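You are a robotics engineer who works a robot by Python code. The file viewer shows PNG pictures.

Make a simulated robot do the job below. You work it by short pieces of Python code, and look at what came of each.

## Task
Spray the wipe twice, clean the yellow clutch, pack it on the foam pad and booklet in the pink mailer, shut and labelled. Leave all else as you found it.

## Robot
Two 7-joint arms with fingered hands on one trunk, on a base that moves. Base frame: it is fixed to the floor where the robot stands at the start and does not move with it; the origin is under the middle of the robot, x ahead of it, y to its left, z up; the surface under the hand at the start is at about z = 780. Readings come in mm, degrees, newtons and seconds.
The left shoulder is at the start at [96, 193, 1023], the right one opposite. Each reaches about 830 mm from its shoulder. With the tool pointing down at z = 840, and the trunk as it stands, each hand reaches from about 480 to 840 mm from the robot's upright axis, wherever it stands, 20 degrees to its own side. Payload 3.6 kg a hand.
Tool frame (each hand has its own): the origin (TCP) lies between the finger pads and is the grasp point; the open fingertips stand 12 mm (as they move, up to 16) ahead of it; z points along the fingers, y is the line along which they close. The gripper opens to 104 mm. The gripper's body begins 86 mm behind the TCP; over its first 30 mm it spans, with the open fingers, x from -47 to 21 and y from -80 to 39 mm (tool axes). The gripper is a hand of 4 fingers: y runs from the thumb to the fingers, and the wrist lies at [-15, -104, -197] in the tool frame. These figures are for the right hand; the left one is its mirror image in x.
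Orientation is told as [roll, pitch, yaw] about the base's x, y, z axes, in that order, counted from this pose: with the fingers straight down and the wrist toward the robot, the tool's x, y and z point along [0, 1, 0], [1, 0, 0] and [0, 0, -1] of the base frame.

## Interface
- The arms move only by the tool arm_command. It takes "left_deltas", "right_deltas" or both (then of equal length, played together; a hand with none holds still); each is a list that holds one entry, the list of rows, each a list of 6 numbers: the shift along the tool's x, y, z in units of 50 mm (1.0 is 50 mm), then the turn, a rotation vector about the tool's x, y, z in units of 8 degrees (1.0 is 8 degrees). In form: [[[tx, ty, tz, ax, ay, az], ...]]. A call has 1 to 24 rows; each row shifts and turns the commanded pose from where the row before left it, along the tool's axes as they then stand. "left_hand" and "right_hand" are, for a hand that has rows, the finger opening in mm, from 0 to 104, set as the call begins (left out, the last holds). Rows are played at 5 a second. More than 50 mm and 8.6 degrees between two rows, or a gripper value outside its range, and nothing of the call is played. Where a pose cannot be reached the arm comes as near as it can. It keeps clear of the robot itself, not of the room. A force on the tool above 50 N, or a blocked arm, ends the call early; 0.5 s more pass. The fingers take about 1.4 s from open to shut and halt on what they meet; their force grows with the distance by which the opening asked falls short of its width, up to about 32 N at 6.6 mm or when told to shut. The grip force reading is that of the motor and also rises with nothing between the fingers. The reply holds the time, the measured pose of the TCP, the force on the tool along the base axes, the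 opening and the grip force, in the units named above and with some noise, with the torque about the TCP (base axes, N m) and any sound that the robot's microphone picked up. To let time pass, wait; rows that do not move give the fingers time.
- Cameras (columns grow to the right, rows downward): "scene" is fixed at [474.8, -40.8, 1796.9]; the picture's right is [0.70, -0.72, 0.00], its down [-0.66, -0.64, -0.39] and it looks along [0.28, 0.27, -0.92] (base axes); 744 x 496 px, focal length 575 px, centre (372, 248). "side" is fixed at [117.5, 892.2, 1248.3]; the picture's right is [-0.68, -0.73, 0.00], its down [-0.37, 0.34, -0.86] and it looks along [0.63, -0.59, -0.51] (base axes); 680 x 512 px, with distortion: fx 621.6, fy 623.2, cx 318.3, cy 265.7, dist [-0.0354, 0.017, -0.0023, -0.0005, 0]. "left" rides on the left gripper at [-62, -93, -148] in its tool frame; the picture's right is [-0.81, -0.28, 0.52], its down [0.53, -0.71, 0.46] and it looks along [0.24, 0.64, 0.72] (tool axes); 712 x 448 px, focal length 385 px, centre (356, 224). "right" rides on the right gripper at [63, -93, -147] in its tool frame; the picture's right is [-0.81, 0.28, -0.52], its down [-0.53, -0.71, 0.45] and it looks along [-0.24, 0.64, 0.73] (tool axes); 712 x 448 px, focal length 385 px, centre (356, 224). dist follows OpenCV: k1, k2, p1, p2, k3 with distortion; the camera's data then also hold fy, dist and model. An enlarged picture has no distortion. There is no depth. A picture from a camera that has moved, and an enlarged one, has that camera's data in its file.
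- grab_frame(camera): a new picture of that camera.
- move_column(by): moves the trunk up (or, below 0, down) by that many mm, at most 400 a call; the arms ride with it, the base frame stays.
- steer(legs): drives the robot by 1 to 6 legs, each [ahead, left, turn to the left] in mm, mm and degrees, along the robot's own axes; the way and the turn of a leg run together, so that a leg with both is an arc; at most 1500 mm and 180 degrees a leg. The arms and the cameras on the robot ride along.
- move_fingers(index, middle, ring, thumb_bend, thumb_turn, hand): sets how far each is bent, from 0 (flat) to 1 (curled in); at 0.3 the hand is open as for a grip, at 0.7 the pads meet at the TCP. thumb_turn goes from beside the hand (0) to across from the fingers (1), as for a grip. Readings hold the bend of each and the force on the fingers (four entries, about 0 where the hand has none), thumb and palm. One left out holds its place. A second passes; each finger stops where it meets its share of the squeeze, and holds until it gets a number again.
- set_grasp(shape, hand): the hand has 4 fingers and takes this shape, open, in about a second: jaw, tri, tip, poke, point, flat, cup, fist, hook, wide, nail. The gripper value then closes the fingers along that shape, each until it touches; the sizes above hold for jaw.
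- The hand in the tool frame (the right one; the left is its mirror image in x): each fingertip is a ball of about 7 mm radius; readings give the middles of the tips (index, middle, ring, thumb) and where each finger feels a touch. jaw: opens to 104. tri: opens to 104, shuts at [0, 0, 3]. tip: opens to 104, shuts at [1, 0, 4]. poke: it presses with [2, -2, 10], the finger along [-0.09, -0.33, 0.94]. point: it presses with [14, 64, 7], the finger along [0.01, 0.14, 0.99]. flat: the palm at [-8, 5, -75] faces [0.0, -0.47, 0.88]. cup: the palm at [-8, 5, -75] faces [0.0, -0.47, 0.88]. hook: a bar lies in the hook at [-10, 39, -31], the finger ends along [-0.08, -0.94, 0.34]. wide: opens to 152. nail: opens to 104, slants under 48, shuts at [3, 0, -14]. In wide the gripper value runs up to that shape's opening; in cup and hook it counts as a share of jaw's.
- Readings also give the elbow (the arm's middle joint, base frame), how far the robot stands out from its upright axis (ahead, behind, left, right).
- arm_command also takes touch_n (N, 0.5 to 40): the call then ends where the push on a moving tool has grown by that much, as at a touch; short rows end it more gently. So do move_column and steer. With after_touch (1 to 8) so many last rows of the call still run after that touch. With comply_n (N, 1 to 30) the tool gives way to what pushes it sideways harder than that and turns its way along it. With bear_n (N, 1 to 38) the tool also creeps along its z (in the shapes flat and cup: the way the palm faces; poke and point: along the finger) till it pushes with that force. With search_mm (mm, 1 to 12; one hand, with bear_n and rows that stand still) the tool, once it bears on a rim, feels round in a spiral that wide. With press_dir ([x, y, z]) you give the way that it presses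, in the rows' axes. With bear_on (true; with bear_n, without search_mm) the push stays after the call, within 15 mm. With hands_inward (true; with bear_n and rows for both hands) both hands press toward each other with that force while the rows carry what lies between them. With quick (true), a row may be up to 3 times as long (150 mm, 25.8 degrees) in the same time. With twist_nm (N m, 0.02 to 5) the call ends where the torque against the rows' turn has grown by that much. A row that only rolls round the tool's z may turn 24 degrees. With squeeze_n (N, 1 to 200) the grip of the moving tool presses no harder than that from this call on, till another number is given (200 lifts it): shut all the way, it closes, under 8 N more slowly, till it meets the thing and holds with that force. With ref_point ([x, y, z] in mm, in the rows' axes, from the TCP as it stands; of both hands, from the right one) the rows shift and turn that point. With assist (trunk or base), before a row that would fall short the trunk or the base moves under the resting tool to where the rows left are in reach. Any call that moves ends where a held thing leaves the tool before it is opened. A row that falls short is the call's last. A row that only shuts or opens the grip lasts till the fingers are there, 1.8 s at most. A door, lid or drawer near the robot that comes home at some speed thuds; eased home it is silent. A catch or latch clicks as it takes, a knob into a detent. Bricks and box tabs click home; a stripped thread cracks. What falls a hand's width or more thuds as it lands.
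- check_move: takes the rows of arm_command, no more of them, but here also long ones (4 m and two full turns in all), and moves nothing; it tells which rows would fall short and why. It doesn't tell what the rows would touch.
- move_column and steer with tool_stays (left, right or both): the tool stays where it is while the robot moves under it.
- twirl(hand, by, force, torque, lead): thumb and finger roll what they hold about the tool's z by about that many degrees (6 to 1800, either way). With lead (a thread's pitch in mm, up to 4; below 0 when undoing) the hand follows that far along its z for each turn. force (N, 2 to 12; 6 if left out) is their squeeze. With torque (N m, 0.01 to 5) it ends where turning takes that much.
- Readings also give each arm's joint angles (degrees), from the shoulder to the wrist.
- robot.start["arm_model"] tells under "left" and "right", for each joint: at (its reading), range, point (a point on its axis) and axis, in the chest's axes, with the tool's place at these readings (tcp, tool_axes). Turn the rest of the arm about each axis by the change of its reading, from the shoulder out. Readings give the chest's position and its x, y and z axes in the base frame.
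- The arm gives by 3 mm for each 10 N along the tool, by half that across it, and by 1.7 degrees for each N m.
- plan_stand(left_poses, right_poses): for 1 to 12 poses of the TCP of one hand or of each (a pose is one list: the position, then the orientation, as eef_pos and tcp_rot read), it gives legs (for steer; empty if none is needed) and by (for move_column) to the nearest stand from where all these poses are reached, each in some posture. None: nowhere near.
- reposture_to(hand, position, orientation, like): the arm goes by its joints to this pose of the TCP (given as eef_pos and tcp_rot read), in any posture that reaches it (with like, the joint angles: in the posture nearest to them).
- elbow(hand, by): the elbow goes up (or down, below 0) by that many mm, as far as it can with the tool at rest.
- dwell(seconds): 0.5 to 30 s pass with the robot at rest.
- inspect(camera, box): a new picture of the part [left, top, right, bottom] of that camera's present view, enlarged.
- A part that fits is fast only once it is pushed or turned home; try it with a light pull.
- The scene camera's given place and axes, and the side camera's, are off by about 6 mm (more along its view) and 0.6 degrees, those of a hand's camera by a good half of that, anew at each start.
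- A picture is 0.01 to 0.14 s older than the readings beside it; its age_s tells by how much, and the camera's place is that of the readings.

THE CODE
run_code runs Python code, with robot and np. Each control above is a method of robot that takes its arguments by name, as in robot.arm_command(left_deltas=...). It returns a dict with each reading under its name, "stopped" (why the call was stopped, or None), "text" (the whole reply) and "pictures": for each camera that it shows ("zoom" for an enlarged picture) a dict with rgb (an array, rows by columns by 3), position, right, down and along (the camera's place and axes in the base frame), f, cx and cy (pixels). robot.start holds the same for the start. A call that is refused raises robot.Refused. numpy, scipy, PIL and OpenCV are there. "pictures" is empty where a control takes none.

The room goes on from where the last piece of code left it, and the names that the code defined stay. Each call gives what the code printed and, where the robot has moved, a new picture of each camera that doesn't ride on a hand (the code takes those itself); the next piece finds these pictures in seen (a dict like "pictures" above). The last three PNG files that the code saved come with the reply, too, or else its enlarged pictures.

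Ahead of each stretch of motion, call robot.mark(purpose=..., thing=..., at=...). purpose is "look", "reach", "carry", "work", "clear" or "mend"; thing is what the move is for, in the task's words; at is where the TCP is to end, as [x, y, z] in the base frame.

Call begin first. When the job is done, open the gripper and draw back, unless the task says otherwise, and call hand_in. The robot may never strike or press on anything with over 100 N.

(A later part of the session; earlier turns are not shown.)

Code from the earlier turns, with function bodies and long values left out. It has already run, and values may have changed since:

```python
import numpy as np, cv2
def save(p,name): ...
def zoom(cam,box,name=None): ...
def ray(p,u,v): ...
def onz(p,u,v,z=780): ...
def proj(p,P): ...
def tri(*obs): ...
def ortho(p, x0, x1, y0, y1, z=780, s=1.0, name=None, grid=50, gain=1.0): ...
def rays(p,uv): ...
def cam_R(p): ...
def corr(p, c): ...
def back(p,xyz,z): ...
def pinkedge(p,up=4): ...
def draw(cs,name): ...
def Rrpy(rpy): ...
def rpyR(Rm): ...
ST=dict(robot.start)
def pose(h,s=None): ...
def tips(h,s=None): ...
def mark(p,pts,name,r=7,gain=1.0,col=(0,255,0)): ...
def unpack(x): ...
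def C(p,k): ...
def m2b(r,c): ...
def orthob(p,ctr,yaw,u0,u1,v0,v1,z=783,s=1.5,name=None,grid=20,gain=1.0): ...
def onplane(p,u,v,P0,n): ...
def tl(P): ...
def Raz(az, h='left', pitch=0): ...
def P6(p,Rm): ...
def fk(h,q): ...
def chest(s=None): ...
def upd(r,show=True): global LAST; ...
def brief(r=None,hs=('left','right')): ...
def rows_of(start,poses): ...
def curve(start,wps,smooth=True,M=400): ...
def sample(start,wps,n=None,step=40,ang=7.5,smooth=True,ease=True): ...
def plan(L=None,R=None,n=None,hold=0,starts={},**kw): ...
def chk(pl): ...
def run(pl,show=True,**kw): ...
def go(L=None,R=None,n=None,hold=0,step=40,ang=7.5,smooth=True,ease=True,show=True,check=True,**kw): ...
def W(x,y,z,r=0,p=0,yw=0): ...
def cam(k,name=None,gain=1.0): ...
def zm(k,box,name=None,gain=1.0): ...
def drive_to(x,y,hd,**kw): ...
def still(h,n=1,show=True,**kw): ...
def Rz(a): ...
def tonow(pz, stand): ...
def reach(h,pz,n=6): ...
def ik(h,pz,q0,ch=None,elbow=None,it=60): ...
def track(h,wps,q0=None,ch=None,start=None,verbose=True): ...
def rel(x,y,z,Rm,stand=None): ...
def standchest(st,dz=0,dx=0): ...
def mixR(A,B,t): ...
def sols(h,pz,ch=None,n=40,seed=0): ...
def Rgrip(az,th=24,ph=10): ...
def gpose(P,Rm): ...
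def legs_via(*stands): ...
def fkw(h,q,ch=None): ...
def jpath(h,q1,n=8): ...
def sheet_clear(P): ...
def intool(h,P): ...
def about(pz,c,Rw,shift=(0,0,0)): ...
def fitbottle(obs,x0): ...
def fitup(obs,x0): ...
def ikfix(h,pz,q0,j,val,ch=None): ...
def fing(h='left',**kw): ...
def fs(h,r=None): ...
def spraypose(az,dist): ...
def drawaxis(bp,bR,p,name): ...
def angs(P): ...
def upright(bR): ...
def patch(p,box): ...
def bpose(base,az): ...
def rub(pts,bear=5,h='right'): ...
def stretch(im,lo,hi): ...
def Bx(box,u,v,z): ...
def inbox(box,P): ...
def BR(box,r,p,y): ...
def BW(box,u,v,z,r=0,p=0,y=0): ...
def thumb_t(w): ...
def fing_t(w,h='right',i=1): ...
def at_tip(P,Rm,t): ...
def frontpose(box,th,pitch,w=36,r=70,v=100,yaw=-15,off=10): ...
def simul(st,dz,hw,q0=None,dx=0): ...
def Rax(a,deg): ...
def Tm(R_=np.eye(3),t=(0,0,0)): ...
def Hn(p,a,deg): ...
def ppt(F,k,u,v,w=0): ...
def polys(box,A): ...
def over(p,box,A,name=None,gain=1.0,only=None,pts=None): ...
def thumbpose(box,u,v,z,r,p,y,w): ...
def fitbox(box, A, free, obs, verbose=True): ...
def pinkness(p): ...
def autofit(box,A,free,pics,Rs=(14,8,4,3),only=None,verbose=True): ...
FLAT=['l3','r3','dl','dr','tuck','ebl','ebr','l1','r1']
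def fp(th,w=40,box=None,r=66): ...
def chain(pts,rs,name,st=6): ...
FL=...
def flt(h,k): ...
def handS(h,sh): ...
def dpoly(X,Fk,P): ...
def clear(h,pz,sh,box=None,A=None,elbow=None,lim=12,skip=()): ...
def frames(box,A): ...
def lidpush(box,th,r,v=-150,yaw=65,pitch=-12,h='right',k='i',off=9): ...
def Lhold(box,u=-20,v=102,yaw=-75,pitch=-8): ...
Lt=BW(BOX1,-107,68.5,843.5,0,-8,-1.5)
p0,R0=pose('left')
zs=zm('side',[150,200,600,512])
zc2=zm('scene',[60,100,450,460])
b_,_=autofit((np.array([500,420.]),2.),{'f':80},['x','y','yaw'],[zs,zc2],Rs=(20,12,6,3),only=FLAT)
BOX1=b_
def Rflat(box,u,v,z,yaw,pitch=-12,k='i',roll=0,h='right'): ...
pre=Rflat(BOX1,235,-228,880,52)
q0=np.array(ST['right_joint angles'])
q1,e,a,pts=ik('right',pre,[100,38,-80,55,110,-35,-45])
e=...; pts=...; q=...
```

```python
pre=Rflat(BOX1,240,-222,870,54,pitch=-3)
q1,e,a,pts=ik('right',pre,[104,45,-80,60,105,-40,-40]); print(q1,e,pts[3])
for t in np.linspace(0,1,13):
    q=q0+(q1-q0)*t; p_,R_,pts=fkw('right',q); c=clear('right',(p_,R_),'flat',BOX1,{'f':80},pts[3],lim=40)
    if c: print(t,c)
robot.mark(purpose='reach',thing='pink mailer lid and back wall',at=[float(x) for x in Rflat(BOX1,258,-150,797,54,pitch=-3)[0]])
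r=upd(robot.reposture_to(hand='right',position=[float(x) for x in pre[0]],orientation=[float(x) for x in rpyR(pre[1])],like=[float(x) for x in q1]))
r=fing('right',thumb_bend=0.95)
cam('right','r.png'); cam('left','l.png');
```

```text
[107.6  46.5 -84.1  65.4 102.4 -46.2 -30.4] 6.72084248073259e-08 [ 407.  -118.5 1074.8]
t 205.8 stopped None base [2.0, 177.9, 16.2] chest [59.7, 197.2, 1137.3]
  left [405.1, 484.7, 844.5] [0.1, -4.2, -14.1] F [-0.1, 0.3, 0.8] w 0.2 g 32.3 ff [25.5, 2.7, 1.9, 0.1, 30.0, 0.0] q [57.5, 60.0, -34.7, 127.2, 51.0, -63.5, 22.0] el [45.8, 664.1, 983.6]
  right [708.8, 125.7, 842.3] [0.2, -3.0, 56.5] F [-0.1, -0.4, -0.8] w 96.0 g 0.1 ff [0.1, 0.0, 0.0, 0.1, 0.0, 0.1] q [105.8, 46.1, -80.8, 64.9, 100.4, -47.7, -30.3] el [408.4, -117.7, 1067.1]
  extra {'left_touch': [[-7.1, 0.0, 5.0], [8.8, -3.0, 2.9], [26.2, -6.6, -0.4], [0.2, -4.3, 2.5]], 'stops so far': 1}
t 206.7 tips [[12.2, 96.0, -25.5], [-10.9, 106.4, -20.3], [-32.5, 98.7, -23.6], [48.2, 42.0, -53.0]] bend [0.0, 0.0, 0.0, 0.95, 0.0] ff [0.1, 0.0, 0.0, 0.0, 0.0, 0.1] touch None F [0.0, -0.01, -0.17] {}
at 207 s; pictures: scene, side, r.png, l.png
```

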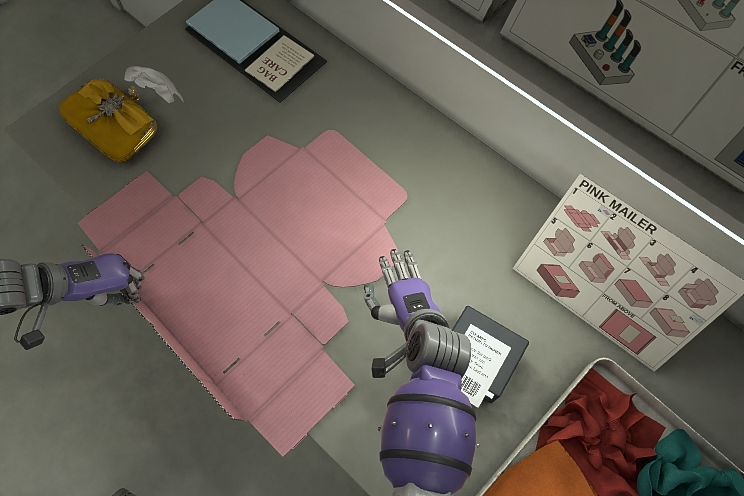

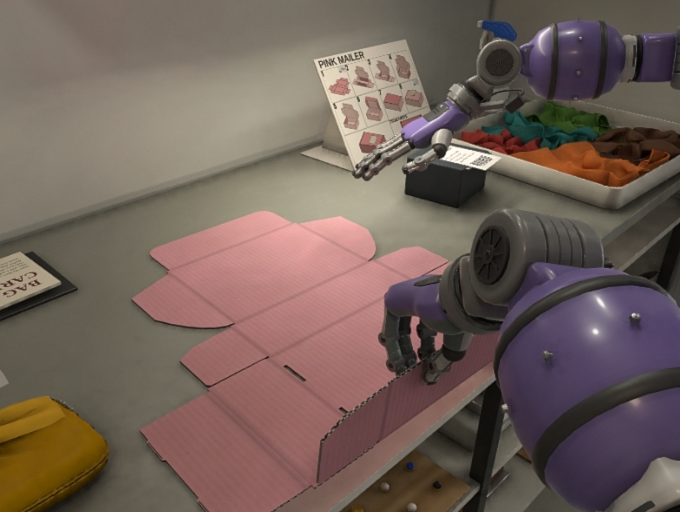

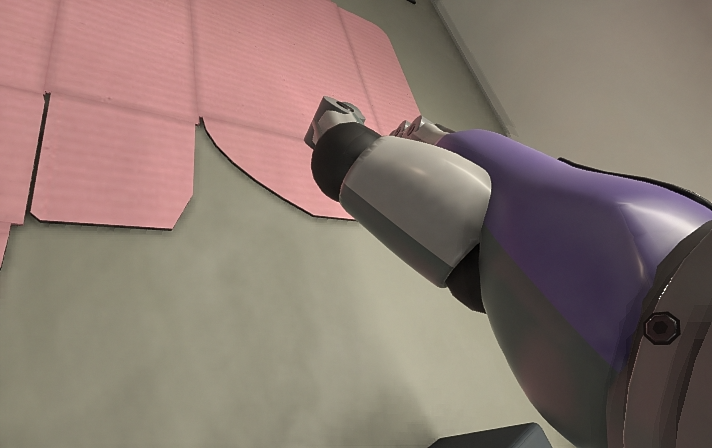

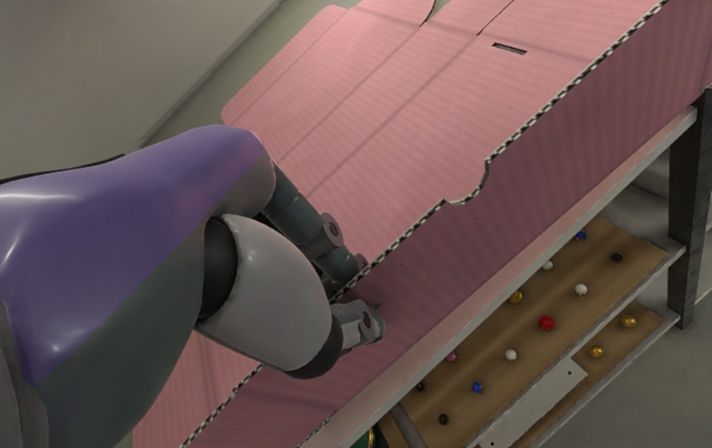

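```python
zs=zm('side',[130,200,580,512]); zc2=zm('scene',[60,100,450,470]); pr=cam('right')
BOX1,_=autofit((np.array([501,412.]),-2.),{'f':85},['x','y','yaw'],[zs,zc2,pr],Rs=(20,12,6,3),only=FLAT)
over(zc2,BOX1,{'f':85},'z2.png'); over(pr,BOX1,{'f':85},'r.png'); print(inbox(BOX1,pose('left')[0]))
FLs={'right':dict(zip('imrt',np.array(ST['right_fingertips']))),'left':{k:v*[-1,1,1] for k,v in FL.items()}}
def flt(h,k): return FLs[h][k]
_handS=handS
def handS(h,sh):
    global FL
    sv=FL; FL={k:v*([1,1,1] if h=='right' else [-1,1,1]) for k,v in FLs[h].items()}
    X,N=_handS(h,sh); FL=sv
    if sh=='flat' and abs(FLs[h]['t'][1]-42)<3:
        E=np.array([s[:4] for s in chain([(20,-25,-88),(50,2,-76),(58,24,-62),(48,42,-53)],[17,12,10,7.5],'t')]); E[:,0]*=1 if h=='right' else -1
        X=np.r_[X,E]; N=np.r_[N,['t']*len(E)]
    return X,N
yw=56.5-BOX1[1]
for pz in(Rflat(BOX1,228,-215,799,yw,-3),Rflat(BOX1,236,-185,798,yw,-3),Rflat(BOX1,243,-150,798,yw,-3)):
    q,e,a,pts=ik('right',pz,ST['right_joint angles']); print(np.round(q),round(e,1),np.round(inbox(BOX1,[pz[0]+pz[1]@flt('right',k) for k in 'imrt'])),clear('right',pz,'flat',BOX1,{'f':80,'pitch':14,'dz':11,'b':-5,'lid':-3},pts[3],lim=25))
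```

```text
{'x': 496.3, 'y': 414.4, 'yaw': -1.0} n 232 med 0.59 {'r3': 19, 'dr': 33, 'l3': 39, 'dl': 29, 'ebr': 27, 'ebl': 17, 'tuck': 68}
[-92.3  68.7 844.6]
[ 97.  49. -82.  70.  99. -39. -32.] 0.0 [[ 228. -215.  799.]
 [ 253. -218.  794.]
 [ 267. -237.  797.]
 [ 168. -242.  824.]] ['table:i 12', 'table:m 7', 'table:r 10', 'disp:t 18', 'disp:palm 13', 'disp:wrist 12']
[ 98.  45. -83.  66.  98. -38. -30.] 0.0 [[ 236. -185.  798.]
 [ 261. -188.  793.]
 [ 275. -207.  796.]
 [ 176. -212.  823.]] ['table:i 10', 'table:m 6', 'table:r 9', 'disp:wrist 18', 'ebr:t 2', 'dr:i 18', 'dr:m 19']
[100.  39. -84.  62.  96. -38. -27.] 0.0 [[ 243. -150.  798.]
 [ 268. -153.  793.]
 [ 282. -172.  796.]
 [ 183. -177.  823.]] ['table:i 10', 'table:m 6', 'table:r 9', 'ebr:t -6', 'dr:i -2', 'dr:m -4', 'dr:r 7', 'dr:t 12']
at 207 s; pictures: z2.png, r.png
```

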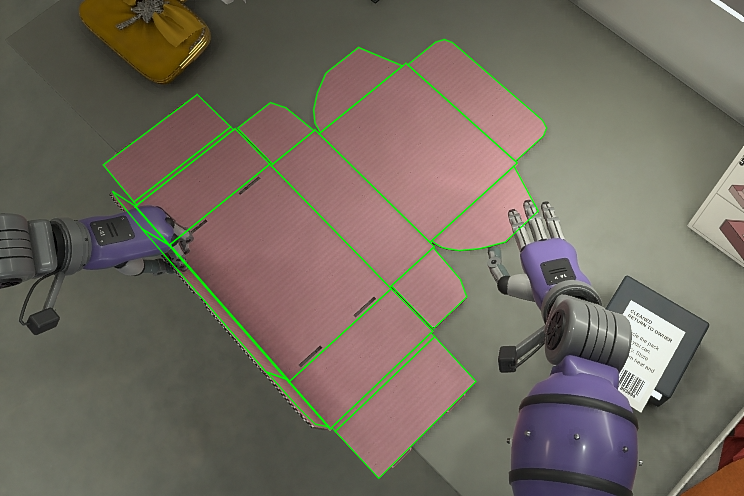

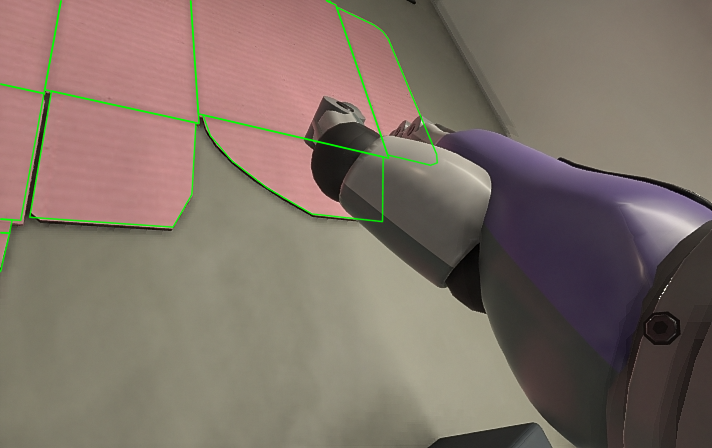

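```python
Lt=(Bx(BOX1,-106.5,68.7,829.5),Rrpy([0,-13,-8]))
r=go(L=[Lt],R=[Rflat(BOX1,236,-220,830,yw,-3),Rflat(BOX1,238,-217,799,yw,-3)],n=6,hold=2)
zs=zm('side',[80,130,580,512]); zc2=zm('scene',[60,100,450,470]); pr=cam('right')
b_,a_=autofit(BOX1,{'f':88,'pitch':14,'dz':11,'b':-5,'lid':-3},['x','y','yaw','pitch','dz','b','lid'],[zs,zc2,pr],Rs=(20,12,6,3),only=FLAT)
over(zs,b_,a_,'z1.png'); over(pr,b_,a_,'r.png'); print(inbox(b_,polys(b_,a_)['dr']), inbox(b_,tips('right')))
```

```text
t 208.4 stopped None base [2.0, 177.9, 16.2] chest [59.5, 196.9, 1137.3]
  left [390.9, 485.1, 832.5] [0.0, -12.7, -8.4] F [-0.6, -0.1, 3.8] w 0.2 g 31.9 ff [22.4, 4.5, 5.7, 0.1, 31.3, 0.1] q [42.9, 64.1, -29.7, 133.3, 34.8, -52.5, 34.5] el [1.8, 664.5, 985.9]
  right [687.5, 107.8, 768.5] [0.0, -3.1, 56.6] F [0.2, 0.3, 0.5] w 56.8 g 0.0 ff [0.0, 0.1, 0.1, 0.0, 0.0, 0.1] q [96.4, 47.7, -79.4, 65.9, 100.2, -40.6, -34.7] el [393.1, -126.7, 1034.2]
  extra {'left_mean force': [-0.21, -0.68, 4.79], 'left_touch': [[-6.7, -0.6, 4.7], [10.4, -3.2, 3.4], [26.6, -4.6, 0.1], [1.2, -5.2, 2.8]], 'right_mean force': [0.0, -0.21, -0.22], "left joints allow a turn about the tool's z of": [220.0, -70.0], "right joints allow a turn about the tool's z of": [10.0, -30.0], 'stops so far': 1}
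{'x': 493.3, 'y': 413.2, 'yaw': -1.6, 'pitch': 10.7, 'dz': 11.1, 'b': 1.2, 'lid': -2.0} n 203 med 0.89 {'r3': 26, 'dr': 29, 'l3': 31, 'dl': 28, 'ebr': 18, 'ebl': 12, 'tuck': 59}
[[ 171.6 -121.   828.3]
 [ 175.6 -139.   829. ]
 [ 188.4 -158.   831.3]
 [ 211.  -177.   835.2]
 [ 242.6 -195.   840.8]
 [ 307.6 -195.   852.1]
 [ 333.2 -121.   856.6]] [[ 242.  -213.2  799.2]
 [ 267.2 -216.3  794.5]
 [ 281.4 -234.4  797.4]
 [ 181.1 -240.6  823.7]]
at 208 s; pictures: scene, side, z1.png, r.png
```

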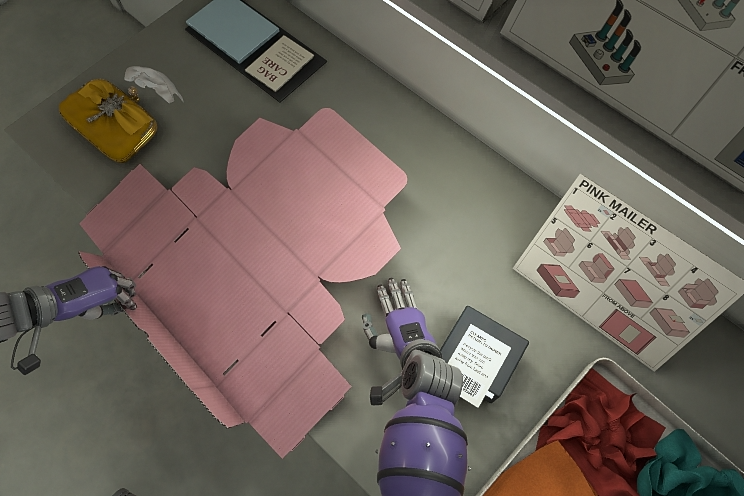

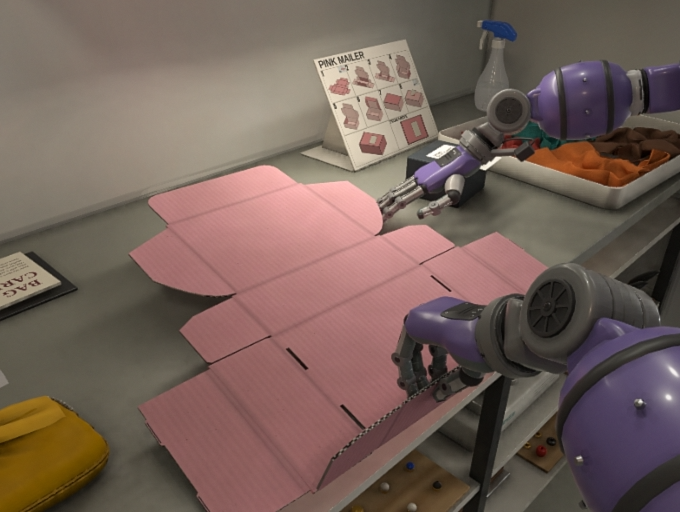

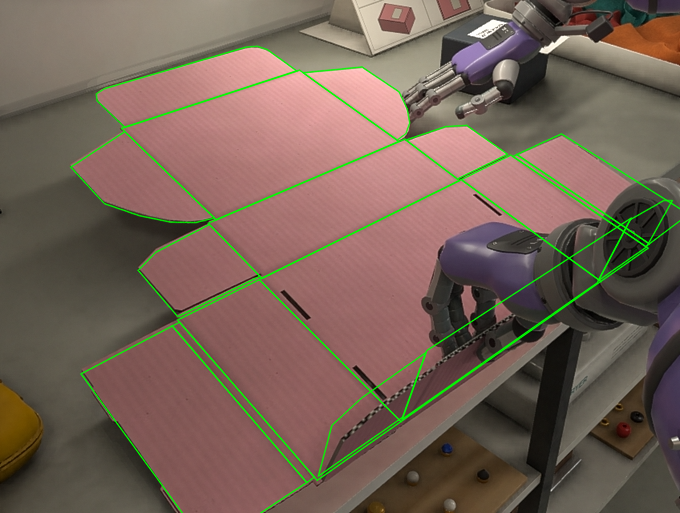

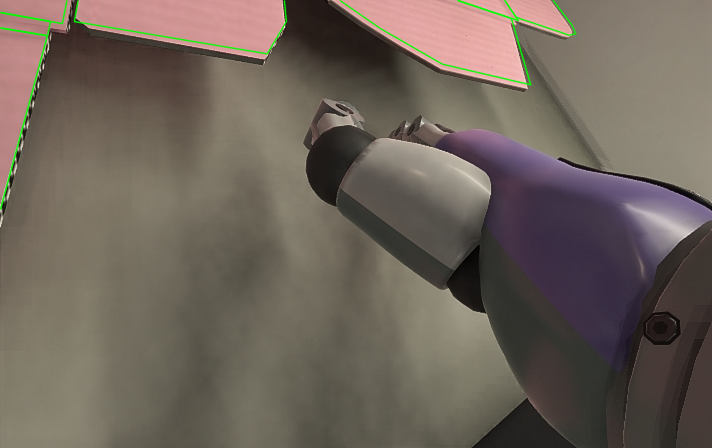

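```python
BOX1=b_; yw=56.5-BOX1[1]
r=go(R=[Rflat(BOX1,253,-152,799,yw,-3)],step=22,show=False); print(r['stopped'],r['right_wrist_force'],r['right_finger forces'])
Lh=Lhold(BOX1,u=0,v=98,yaw=-76,pitch=-8)
q,e,a,pts=ik('left',Lh,ST['left_joint angles']); print(q,e,pts[3],clear('left',Lh,'flat',BOX1,{'f':78,'b':138},pts[3],lim=25))
robot.mark(purpose='reach',thing='pink mailer base',at=[float(x) for x in Lh[0]])
p0,R0=pose('left')
r=go(L=[(p0+[3,0,14],R0),(p0+[14,22,62],Rrpy([0,-10,-28]))],step=14,left_hand=50)
r=upd(robot.set_grasp(shape='flat',hand='left'),False); fs('left')
FLs['left']=dict(zip('imrt',np.array(ST['left_fingertips'])))
zs=zm('side',[80,130,580,512]); zc2=zm('scene',[60,100,450,470])
b_,a_=autofit(BOX1,{**a_,'f':78},['x','y','yaw','pitch','dz'],[zs,zc2],Rs=(12,6,3),only=FLAT)
over(zs,b_,a_,'z1.png');
```

```text
None [-0.3, -0.8, -1.0] [0.6, 0.1, 0.0, 0.1, 0.1, 0.0]
[  87.3   37.8  -48.6   41.1  103.5  -89.8 -101.1] 8.09850594992723e-06 [192.6 616.8 996.7] ['table:i 9', 'table:m 3', 'table:r 5', 'base:i 6', 'base:m 0', 'base:r 2', 'f:t 21', 'b:r 23', 'efl:t 20', 'ebl:r 18', 'ebl:palm 23', 'dl:m 16', 'dl:r 15', 'dl:palm 7', 'l1:i 20', 'l1:m 18', 'l1:r 11']
t 211.6 stopped None base [2.0, 177.9, 16.2] chest [59.1, 197.5, 1135.7]
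  left [403.8, 507.5, 892.0] [0.0, -10.1, -27.9] F [-0.2, -0.9, 0.6] w 49.2 g 0.1 ff [0.1, 0.0, 0.0, 0.1, 0.0, 0.0] q [59.6, 69.7, -30.6, 123.3, 76.4, -52.1, -2.2] el [21.5, 683.6, 1030.8]
  right [702.2, 168.4, 768.5] [0.1, -3.0, 56.5] F [-0.8, 0.6, 0.4] w 56.5 g 0.0 ff [0.1, 0.0, 0.1, 0.0, 0.0, 0.0] q [99.7, 38.5, -82.5, 59.4, 98.0, -39.7, -30.2] el [413.3, -81.5, 1030.0]
  extra {"left joints allow a turn about the tool's z of": [190.0, -140.0], 'stops so far': 1}
t 212.5 tips [[-10.8, 91.4, -18.8], [11.5, 99.7, -14.1], [32.1, 93.8, -20.4], [-43.6, 55.5, -45.5]] bend [0.06, 0.05, 0.03, 0.33, 0.16] ff [0.1, 0.0, 0.0, 0.0, 0.1, 0.1] touch None F None {}
{'x': 494.0, 'y': 420.9, 'yaw': -0.5, 'pitch': 7.0, 'dz': 17.8} n 23 med 1.13 {'r3': 3, 'dr': 3, 'l3': 11, 'dl': 4, 'ebl': 1, 'l1': 1}
at 212 s; pictures: scene, side, z1.png
```

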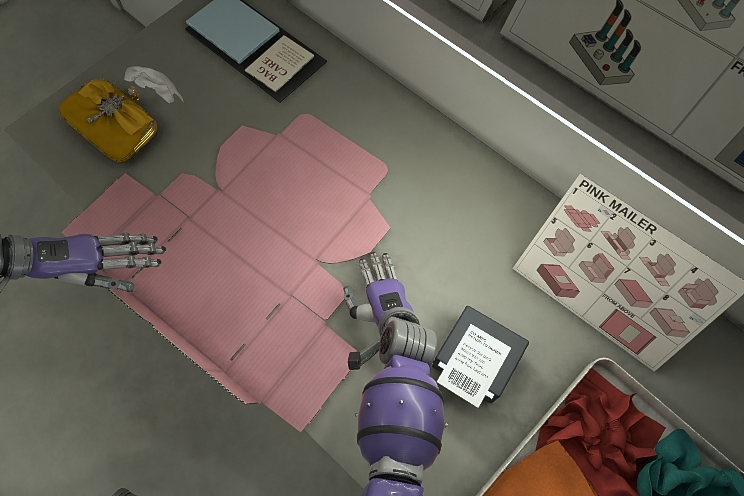

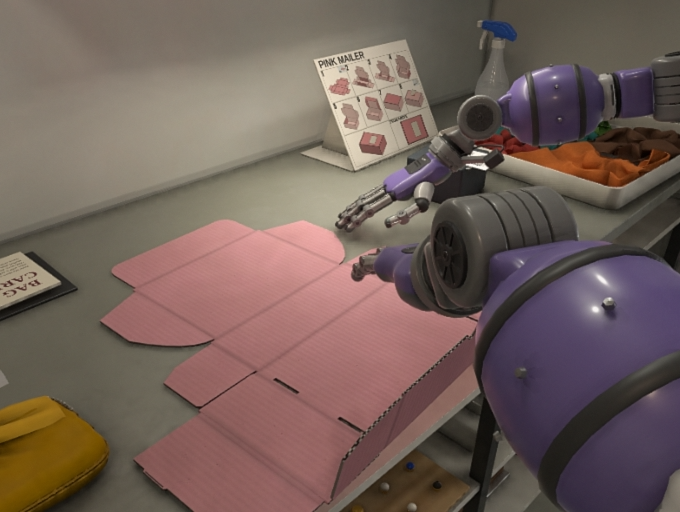

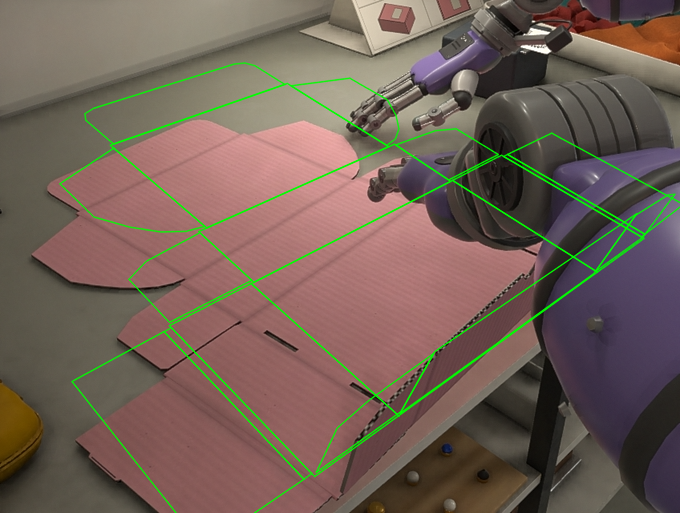

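```python
zs=zm('side',[80,170,580,512]); zc2=zm('scene',[40,100,430,450]); pr=cam('right')
BOX1,_=autofit((np.array([500,435.]),4.),{'f':80},['x','y','yaw'],[zs,zc2,pr],Rs=(30,20,12,6,3),only=FLAT)
over(zs,BOX1,{'f':80},'z1.png'); over(zc2,BOX1,{'f':80},'z2.png')
def xedge(y): return np.interp(y,[-30,333,1018],[463,455,440])
def overhang(b):
    return [round(float(xedge(P[1])-P[0])) for P in(Bx(b,-85,300,0),Bx(b,-89,133,0),Bx(b,-89,-133,0),Bx(b,-85,-300,0))]
print(overhang(BOX1), inbox(BOX1,tips('right')), inbox(BOX1,tips('left')))
```

```text
{'x': 503.1, 'y': 430.4, 'yaw': 6.5} n 213 med 0.68 {'r3': 15, 'dr': 36, 'l3': 27, 'dl': 29, 'ebr': 23, 'ebl': 18, 'tuck': 65}
[62, 51, 26, 7] [[ 219.7 -202.7  798.9]
 [ 244.2 -209.4  794.2]
 [ 255.7 -229.3  797.1]
 [ 155.6 -221.2  823.6]] [[-24.3  29.9 926.3]
 [ -4.3  43.3 923.2]
 [  1.6  64.2 928.3]
 [-75.9  25.4 946.3]]
at 212 s; pictures: z1.png, z2.png
```

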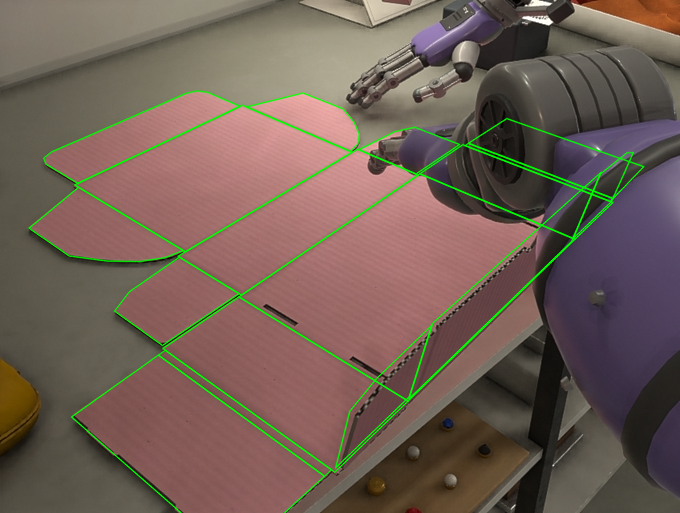

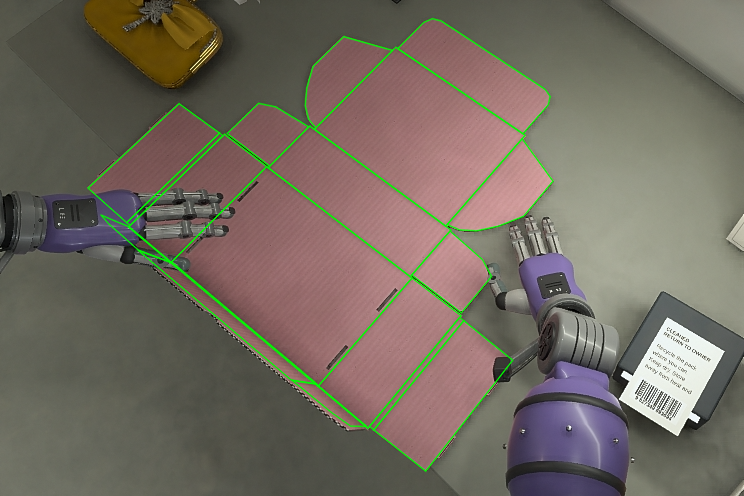

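```python
BT=(np.array([503.,428.]),1.0); AT={'f':80,'pitch':11.5,'dz':10}
for pit,yawr in((-28,48),(-30,52),(-32,48)):
  print(pit,yawr)
  q=np.array(ST['right_joint angles'])
  for pz in(Rflat(BT,236,-220,824,yawr,pit),Rflat(BT,248,-185,824,yawr,pit),Rflat(BT,260,-150,824,yawr,pit)):
    q,e,a,pts=ik('right',pz,q); print(np.round(q),round(e,1),np.round(pts[3]),np.round(inbox(BT,[pz[0]+pz[1]@flt('right',k) for k in 'imrt'])).tolist(),clear('right',pz,'flat',BT,AT,pts[3],lim=25))
```

```text
-28 48
[ 76.  46. -60.  70. 115. -17. -56.] 0.0 [ 354. -135.  969.] [[236.0, -220.0, 824.0], [261.0, -227.0, 824.0], [271.0, -247.0, 824.0], [169.0, -241.0, 823.0]] ['table:t 24', 'disp:palm -7', 'disp:wrist -26', 'ebr:t 23', 'dr:i 23']
[ 80.  41. -64.  66. 112. -15. -52.] 0.0 [ 370. -108.  970.] [[248.0, -185.0, 824.0], [273.0, -192.0, 824.0], [283.0, -212.0, 824.0], [181.0, -206.0, 823.0]] ['table:t 24', 'disp:wrist -16', 'ebr:t -2', 'dr:i 5', 'dr:m 10', 'dr:r 22', 'r3:cam 20']
[ 84.  36. -67.  60. 110. -14. -50.] 0.0 [384. -77. 970.] [[260.0, -150.0, 824.0], [285.0, -157.0, 824.0], [295.0, -177.0, 824.0], [193.0, -171.0, 823.0]] ['table:t 24', 'disp:wrist -0', 'ebr:t -7', 'dr:i -4', 'dr:m -2', 'dr:r 10', 'dr:t 3', 'r3:cam 15']
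-30 52
[ 73.  43. -52.  63. 125. -25. -73.] 0.0 [ 353. -120.  956.] [[236.0, -220.0, 824.0], [261.0, -225.0, 825.0], [273.0, -245.0, 824.0], [170.0, -246.0, 821.0]] ['table:t 19', 'disp:palm -12', 'disp:wrist -36', 'dr:i 23']
[ 77.  38. -55.  58. 122. -24. -71.] 0.0 [368. -93. 955.] [[248.0, -185.0, 824.0], [273.0, -190.0, 825.0], [285.0, -210.0, 824.0], [182.0, -211.0, 821.0]] ['table:t 19', 'disp:palm 23', 'disp:wrist -31', 'ebr:t 3', 'dr:i 6', 'dr:m 10', 'dr:r 21', 'r3:cam 19']
[ 80.  32. -57.  52. 121. -23. -70.] 0.0 [381. -60. 956.] [[260.0, -150.0, 824.0], [285.0, -155.0, 825.0], [297.0, -175.0, 824.0], [194.0, -176.0, 821.0]] ['table:t 19', 'disp:wrist -18', 'disp:fore 25', 'ebr:t -1', 'dr:i -1', 'dr:m 1', 'dr:r 11', 'dr:t 6', 'r3:cam 6']
-32 48
[ 69.  43. -50.  67. 120. -19. -69.] 0.0 [ 342. -124.  945.] [[236.0, -220.0, 824.0], [261.0, -227.0, 825.0], [271.0, -247.0, 824.0], [169.0, -241.0, 819.0]] ['table:t 14', 'table:wrist 21', 'disp:palm -7', 'disp:wrist -25', 'ebr:t 23', 'dr:i 23']
[ 74.  38. -54.  63. 118. -17. -66.] 0.0 [358. -98. 946.] [[248.0, -185.0, 824.0], [273.0, -192.0, 825.0], [283.0, -212.0, 824.0], [181.0, -206.0, 819.0]] ['table:t 14', 'table:wrist 21', 'disp:wrist -18', 'ebr:t -1', 'dr:i 6', 'dr:m 10', 'dr:r 22', 'r3:cam 6']
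[ 77.  32. -56.  57. 116. -16. -65.] 0.0 [372. -66. 946.] [[260.0, -150.0, 824.0], [285.0, -157.0, 825.0], [295.0, -177.0, 824.0], [193.0, -171.0, 819.0]] ['table:t 14', 'table:wrist 21', 'disp:wrist -6', 'ebr:t -6', 'dr:i -0', 'dr:m 1', 'dr:r 12', 'dr:t 6', 'r3:cam -0']
at 212 s; pictures: none, as the robot has not moved
```

```python
def Tstate(box,phi,f=70):
    # back wall flat on the table, base raised by phi about the back crease
    a=np.radians(phi); c=Bx(box,89-89*np.cos(a)+1.5*np.sin(a),0,0); return (c[:2],box[1]),{'pitch':-phi,'dz':89*np.sin(a)-1.5*(1-np.cos(a)),'b':phi,'f':f}
def Lpinch(box,phi,f,pitch,yaw=0,v=68,r=62):
    b,A=Tstate(box,phi,f); return (ppt(frames(b,A),'f',-89-r,v,-1.5),Rz(box[1])@Rrpy([0,pitch,yaw]))
q=np.array(ST['right_joint angles'])
for yawr in(68,76,84):
    pz=Rflat(BOX1,145,-88,790.5,yawr,0,k='m'); q,e,a,pts=ik('right',pz,q); print(yawr,np.round(q),round(e,1),np.round(pts[3]),clear('right',pz,'flat',*Tstate(BOX1,48),pts[3],lim=20))
q=np.array(ST['left_joint angles'])
for phi,f,pt in((0,80,-8),(15,72,-2),(30,68,6),(48,64,14)):
    pz=Lpinch(BOX1,phi,f,pt,-6); q,e,a,pts=ik('left',pz,q); print(phi,np.round(pz[0]),np.round(q),round(e,1),np.round(pts[3]),clear('left',pz,3,*Tstate(BOX1,phi,f),pts[3],lim=10))
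```

```text
68 [102.  34. -87.  72.  94. -44. -29.] 0.0 [ 420.  -57. 1035.] ['table:i 8', 'table:m 3', 'table:r 6', 'base:t -3', 'b:i 5', 'b:m -0', 'b:r 3', 'lid:r 7', 'ebr:r 17', 'dr:r 17', 'r1:t -6', 'r1:cam 19', 'r2:cam 14', 'r3:cam 5']
76 [101.  30. -83.  62. 103. -50. -47.] 0.0 [ 422.  -38. 1030.] ['table:i 8', 'table:m 3', 'table:r 6', 'base:t 7', 'b:i 5', 'b:m -0', 'b:r 3', 'lid:r 6', 'ebr:r 18', 'dr:r 17', 'r1:t -0']
84 [101.  25. -80.  48. 109. -59. -64.] 0.0 [ 426.   -6. 1029.] ['table:i 8', 'table:m 3', 'table:r 6', 'base:t 16', 'b:i 5', 'b:m -0', 'b:r 3', 'lid:r 5', 'ebr:r 20', 'dr:r 17', 'r1:t 7']
0 [396. 487. 843.] [ 52.  60. -34. 135.  33. -68.  43.] 0.0 [ 30. 663. 976.] ['f:i -1', 'f:m 0', 'f:r 3', 'f:t 1']
15 [410. 488. 889.] [ 66.  56. -35. 131.  47. -82.  39.] 0.0 [ 78. 662. 984.] ['f:i -1', 'f:m 0', 'f:r 3', 'f:t 1']
30 [439. 492. 932.] [ 82.  47. -37. 119.  56. -95.  34.] 0.0 [ 145.  647. 1000.] ['f:i -1', 'f:m 0', 'f:r 3', 'f:t 0']
48 [489. 497. 971.] [  96.   36.  -41.   99.   59. -104.   28.] 0.0 [ 214.  618. 1034.] ['f:i -0', 'f:m 1', 'f:r 3', 'f:t -0']
at 212 s; pictures: none, as the robot has not moved
```

```python
Lp=Lpinch(BOX1,0,80,-8,-6)
robot.mark(purpose='mend',thing='pink mailer back wall',at=[float(x) for x in Lp[0]])
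r=upd(robot.set_grasp(shape='jaw',hand='left'),False)
Rp=Rflat(BOX1,145,-88,794,82,0,k='m')
r=go(L=[(Lp[0]+[0,3,32],Lp[1]),Lp],R=[Rflat(BOX1,205,-160,830,66,0,k='m'),Rflat(BOX1,155,-95,815,80,0,k='m'),Rp],step=24,left_hand=0,hold=2)
r=still('right',4,bear_n=20,bear_on=True)
print(inbox(BOX1,tips('right')),ST['right_bend'])
zc2=zm('scene',[40,100,430,450]); over(zc2,BOX1,{'f':80},'z2.png');
```

```text
t 216.0 stopped None base [2.0, 177.9, 16.2] chest [59.2, 197.5, 1135.9]
  left [397.0, 487.0, 841.3] [-0.2, -7.9, 0.3] F [0.1, -0.1, -0.1] w 32.3 g 0.0 ff [0.1, 0.1, 0.1, 0.0, 0.1, 0.0] q [53.2, 60.8, -35.6, 134.2, 33.8, -67.2, 43.5] el [31.1, 664.3, 979.6]
  right [640.9, 254.0, 774.9] [-0.1, 0.1, 88.2] F [-0.8, 1.0, 0.8] w 56.5 g 0.0 ff [0.0, 0.0, 0.1, 0.0, 0.0, 0.0] q [101.0, 26.8, -79.8, 53.1, 106.3, -56.7, -58.4] el [425.6, -17.7, 1027.5]
  extra {'left_mean force': [0.07, 0.31, -0.17], 'right_mean force': [0.15, 0.3, -0.22], "left joints allow a turn about the tool's z of": [230.0, -50.0], "right joints allow a turn about the tool's z of": [160.0, -20.0], 'stops so far': 1}
t 217.3 stopped None base [2.0, 177.9, 16.2] chest [59.3, 196.4, 1137.1]
  left [396.7, 485.6, 843.5] [-0.2, -7.9, 0.3] F [-0.6, -0.9, 0.3] w 0.9 g 31.6 ff [7.3, 0.0, 0.5, 0.0, 8.1, 0.1] q [53.2, 60.8, -35.6, 134.3, 33.7, -67.2, 43.6] el [31.1, 664.3, 979.6]
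  right [643.0, 254.7, 759.5] [-0.5, -1.8, 88.2] F [-0.2, -3.1, 9.4] w 56.5 g 4.1 ff [1.4, 6.0, 1.6, 0.0, 0.0, 0.0] q [98.6, 26.1, -78.0, 50.8, 107.3, -55.4, -62.1] el [418.9, -16.0, 1019.6]
  extra {'left_mean force': [-0.3, 0.36, 0.16], 'left_touch': [[-4.6, -1.8, 4.9], None, [27.5, -5.0, 0.9], [1.1, -5.5, 1.4]], 'right_mean force': [-0.48, -1.93, 4.86], 'right_still pressing with': 20, 'right_touch': [[12.2, 97.0, -18.9], [-11.5, 110.4, -19.5], [-31.9, 97.7, -18.8], None], "right joints allow a turn about the tool's z of": [30.0, -10.0], 'stops so far': 1}
[[ 120.9  -94.3  788.1]
 [ 145.1  -83.6  786.2]
 [ 164.6  -98.7  788.3]
 [  75.5 -143.3  813.4]] [0.0, 0.0, 0.0, 0.93, 0.03]
at 217 s; pictures: scene, side, z2.png
```

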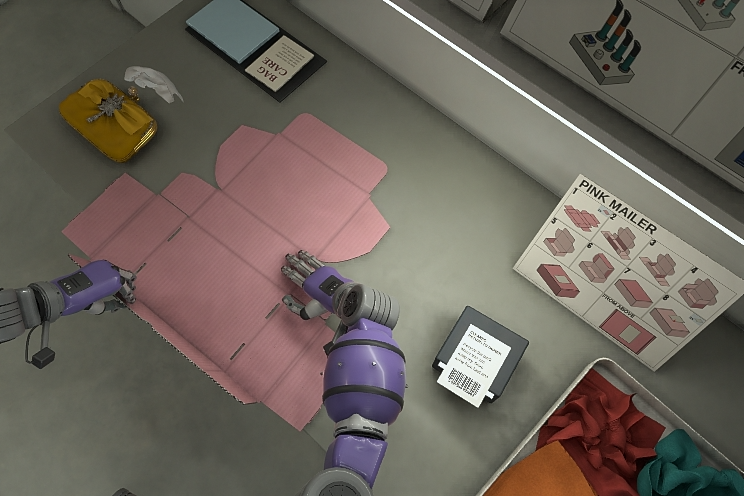

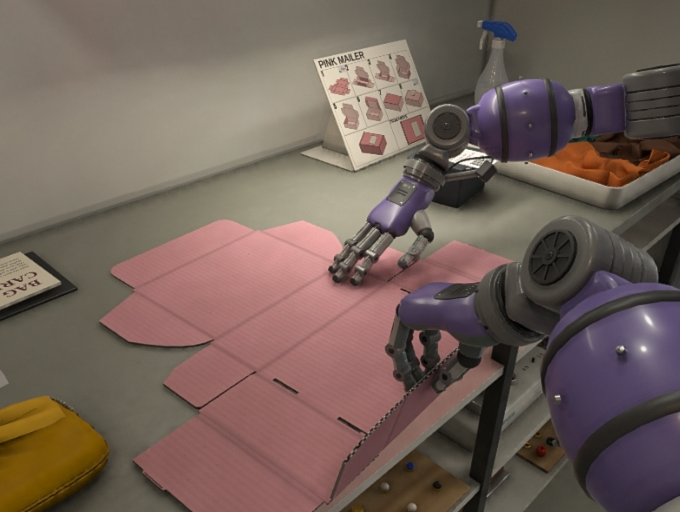

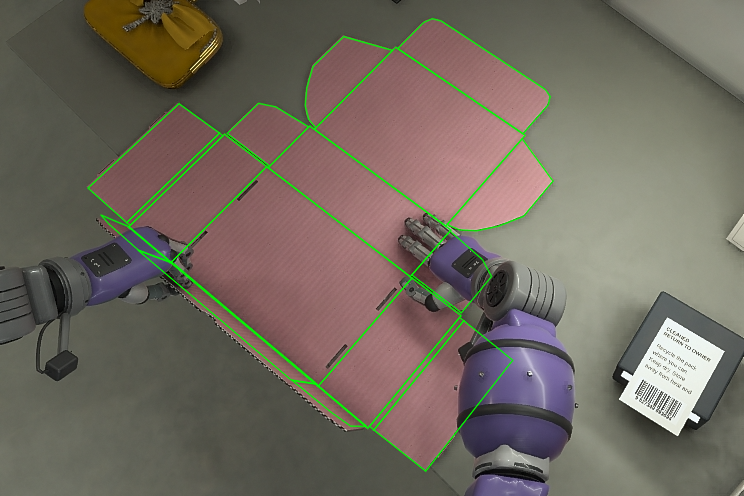

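```python
r=still('right',2,bear_n=14,bear_on=True,show=False); print(r['right_wrist_force'],r['left_finger forces'],inbox(BOX1,tips('right'))[3])
robot.mark(purpose='work',thing='pink mailer back wall',at=[float(x) for x in Lpinch(BOX1,44,65,12,-6)[0]])
r=go(L=[Lpinch(BOX1,phi,f,pt,-6) for phi,f,pt in((15,73,-2),(30,68,6),(44,65,12))],step=20,hold=2)
zs=zm('side',[60,110,580,512]); over(zs,*Tstate(BOX1,44,65),'z1.png');
```

```text
[-0.7, -3.4, 11.8] [22.4, 4.5, 3.8, 0.0, 29.9, 0.0] [  76.4 -143.9  813.2]
t 220.3 stopped None base [2.0, 177.9, 16.2] chest [57.2, 196.8, 1136.0]
  left [475.9, 495.8, 962.7] [0.1, 12.1, 0.1] F [-1.3, 1.9, -1.4] w 0.0 g 31.9 ff [21.2, 4.7, 4.6, 0.1, 31.5, 0.0] q [93.0, 38.7, -40.4, 104.0, 58.9, -102.6, 29.0] el [198.8, 624.1, 1028.9]
  right [644.3, 256.3, 757.7] [-0.5, -3.0, 88.3] F [-0.1, -3.3, 14.0] w 57.4 g 6.8 ff [4.3, 7.9, 1.4, 0.1, 0.0, 0.1] q [97.8, 25.8, -77.0, 49.8, 108.0, -55.0, -63.9] el [419.1, -13.7, 1012.8]
  extra {'left_mean force': [-1.83, 1.72, -1.73], 'left_touch': [[-6.9, -1.2, 4.1], [11.5, -2.5, 0.8], [27.1, -4.8, -0.2], [0.3, -5.3, 3.5]], 'right_mean force': [-0.35, -3.31, 13.41], 'right_still pressing with': 14, 'right_touch': [[11.3, 97.3, -23.0], [-11.3, 111.3, -21.5], [-32.1, 99.1, -20.9], None], "left joints allow a turn about the tool's z of": [110.0, -140.0], 'stops so far': 1}
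at 220 s; pictures: scene, side, z1.png
```

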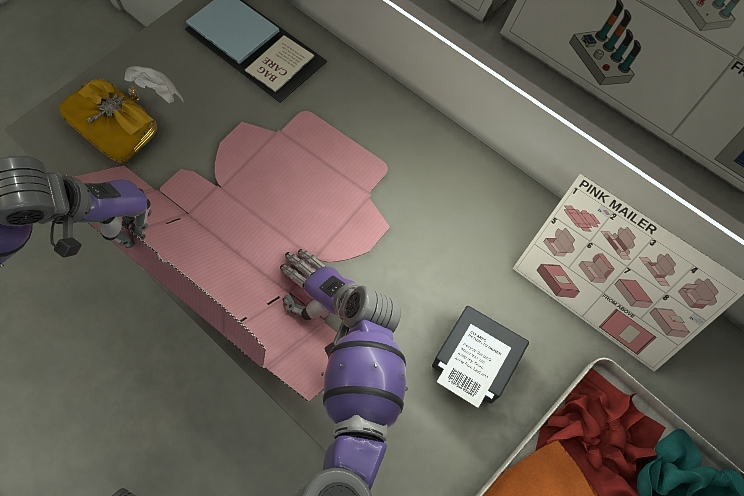

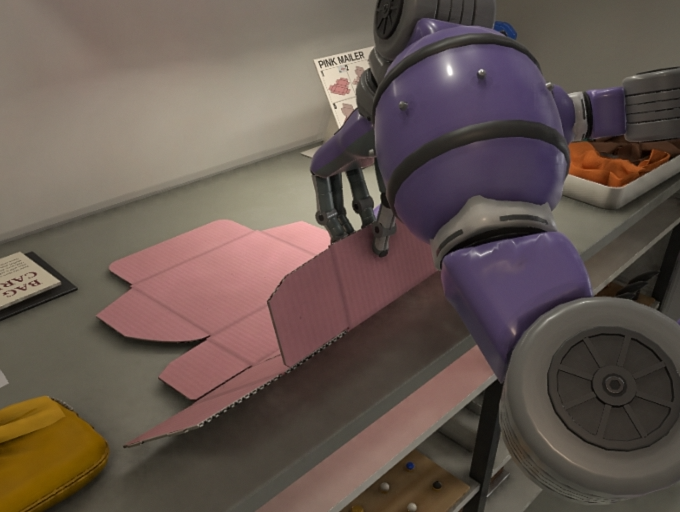

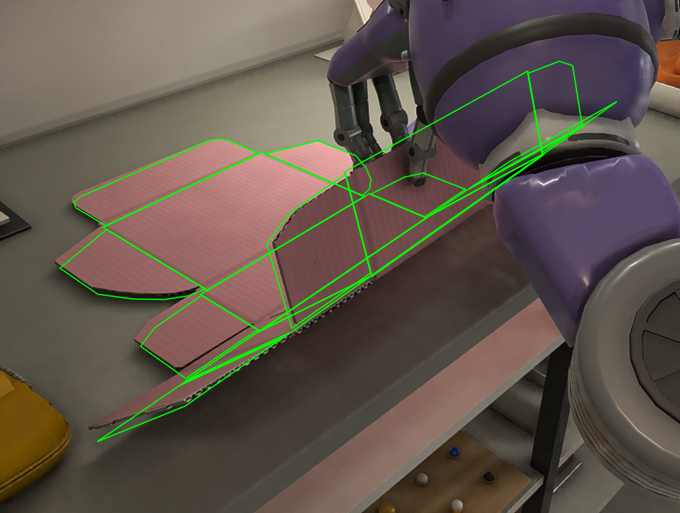

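```python
r=go(L=[Lpinch(BOX1,phi,f,pt,-6) for phi,f,pt in((33,70,7),(22,77,2))],step=20,show=False); print(r['stopped'],r['left_wrist_force'])
BT=(np.array([503.,424.]),1.0)
Rw=[Rflat(BOX1,146,-92,815,82,0,k='m'),Rflat(BT,165,-170,850,72,-2),Rflat(BT,215,-228,845,60,-3),Rflat(BT,236,-225,815,56,-3)]
Lw=[Lpinch(BOX1,17,78,0,-9),Lpinch(BT,7,80,-4,-11),Lpinch(BT,0,82,-7,-12)]
SR=sample(pose('right'),Rw,step=24); n=len(SR)
for i,s in enumerate(SR):
    t=(i+1)/n; ph=22*(1-t); b=(BOX1[0]+(BT[0]-BOX1[0])*t,BOX1[1]+(BT[1]-BOX1[1])*t); b,A=Tstate(b,ph,80); A['b']=22
    print(i,clear('right',s,'flat',b,A,lim=6))
```

```text
None [-1.0, 1.2, -0.4]
0 ['b:m 2', 'b:r 4', 'lid:r 5']
1 []
2 []
3 []
4 []
5 []
6 []
7 []
8 []
9 []
10 []
at 222 s; pictures: scene, side
```

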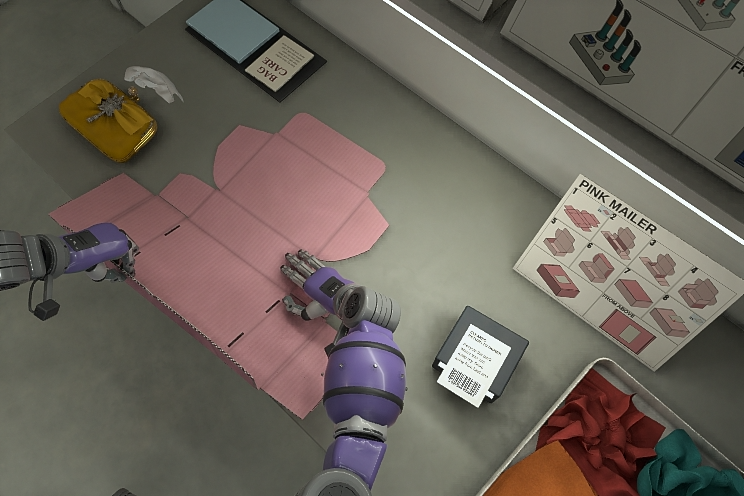

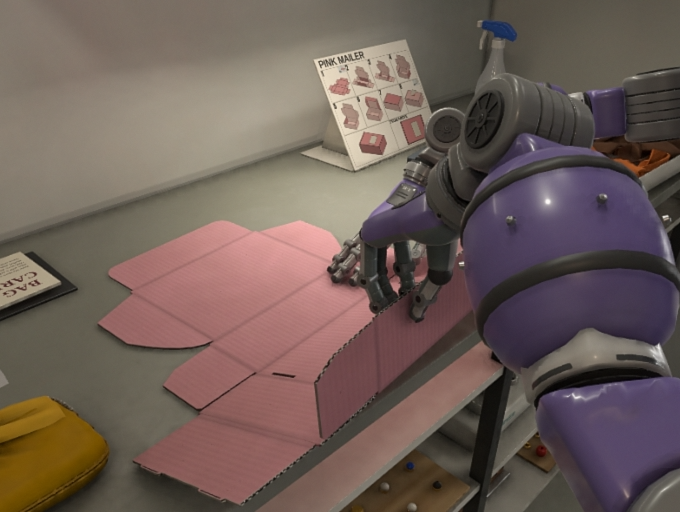

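```python
r=go(L=Lw,R=Rw,step=24,hold=1)
zs=zm('side',[60,110,580,512]); zc2=zm('scene',[40,80,430,460]); pr=cam('right')
b_,a_=autofit(BT,{'f':82},['x','y','yaw'],[zs,zc2],Rs=(25,15,8,4),only=['l3','r3','l1','r1'])
b_,a_=autofit(b_,{'f':82,'b':18},['b','lid'],[zs,zc2],Rs=(30,15,8,4),only=['dl','dr','tuck','ebl','ebr'])
b_,a_=autofit(b_,a_,['x','y','yaw','b','lid'],[zs,zc2],Rs=(6,3),only=FLAT)
over(zs,b_,a_,'z1.png'); over(zc2,b_,a_,'z2.png'); print(overhang(b_),inbox(b_,pose('left')[0]))
```

```text
t 224.3 stopped None base [2.0, 177.9, 16.2] chest [58.1, 196.7, 1136.2]
  left [405.0, 491.4, 842.9] [0.1, -7.0, -10.9] F [0.5, 0.0, 2.2] w 0.0 g 31.7 ff [25.2, 3.5, 1.4, 0.0, 29.4, 0.0] q [54.9, 62.4, -34.3, 128.8, 46.8, -59.7, 27.0] el [30.9, 669.8, 988.5]
  right [701.3, 116.7, 781.4] [-0.8, -0.1, 57.4] F [0.4, -0.8, -0.5] w 56.4 g 0.1 ff [0.0, 0.0, 0.0, 0.0, 0.0, 0.1] q [100.7, 43.9, -81.6, 61.3, 99.5, -44.6, -34.2] el [407.4, -108.4, 1043.5]
  extra {'left_touch': [[-6.9, 0.2, 4.4], [9.9, -5.0, 0.6], [27.1, -8.1, -1.6], [-0.2, -5.1, 2.1]], "left joints allow a turn about the tool's z of": [210.0, -70.0], "right joints allow a turn about the tool's z of": [140.0, -30.0], 'stops so far': 1}
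{'x': 502.5, 'y': 428.6, 'yaw': 3.1} n 61 med 0.57 {'r3': 30, 'l3': 31}
{'b': 10.2, 'lid': -2.9} n 145 med 0.78 {'dr': 28, 'dl': 29, 'ebr': 18, 'ebl': 18, 'tuck': 52}
{'x': 502.5, 'y': 429.7, 'yaw': 3.1, 'b': 10.7, 'lid': -3.5} n 202 med 0.66 {'r3': 26, 'dr': 28, 'l3': 31, 'dl': 29, 'ebr': 18, 'ebl': 18, 'tuck': 52}
[45, 44, 35, 26] [-94.   66.9 842.9]
at 224 s; pictures: scene, side, z1.png, z2.png
```

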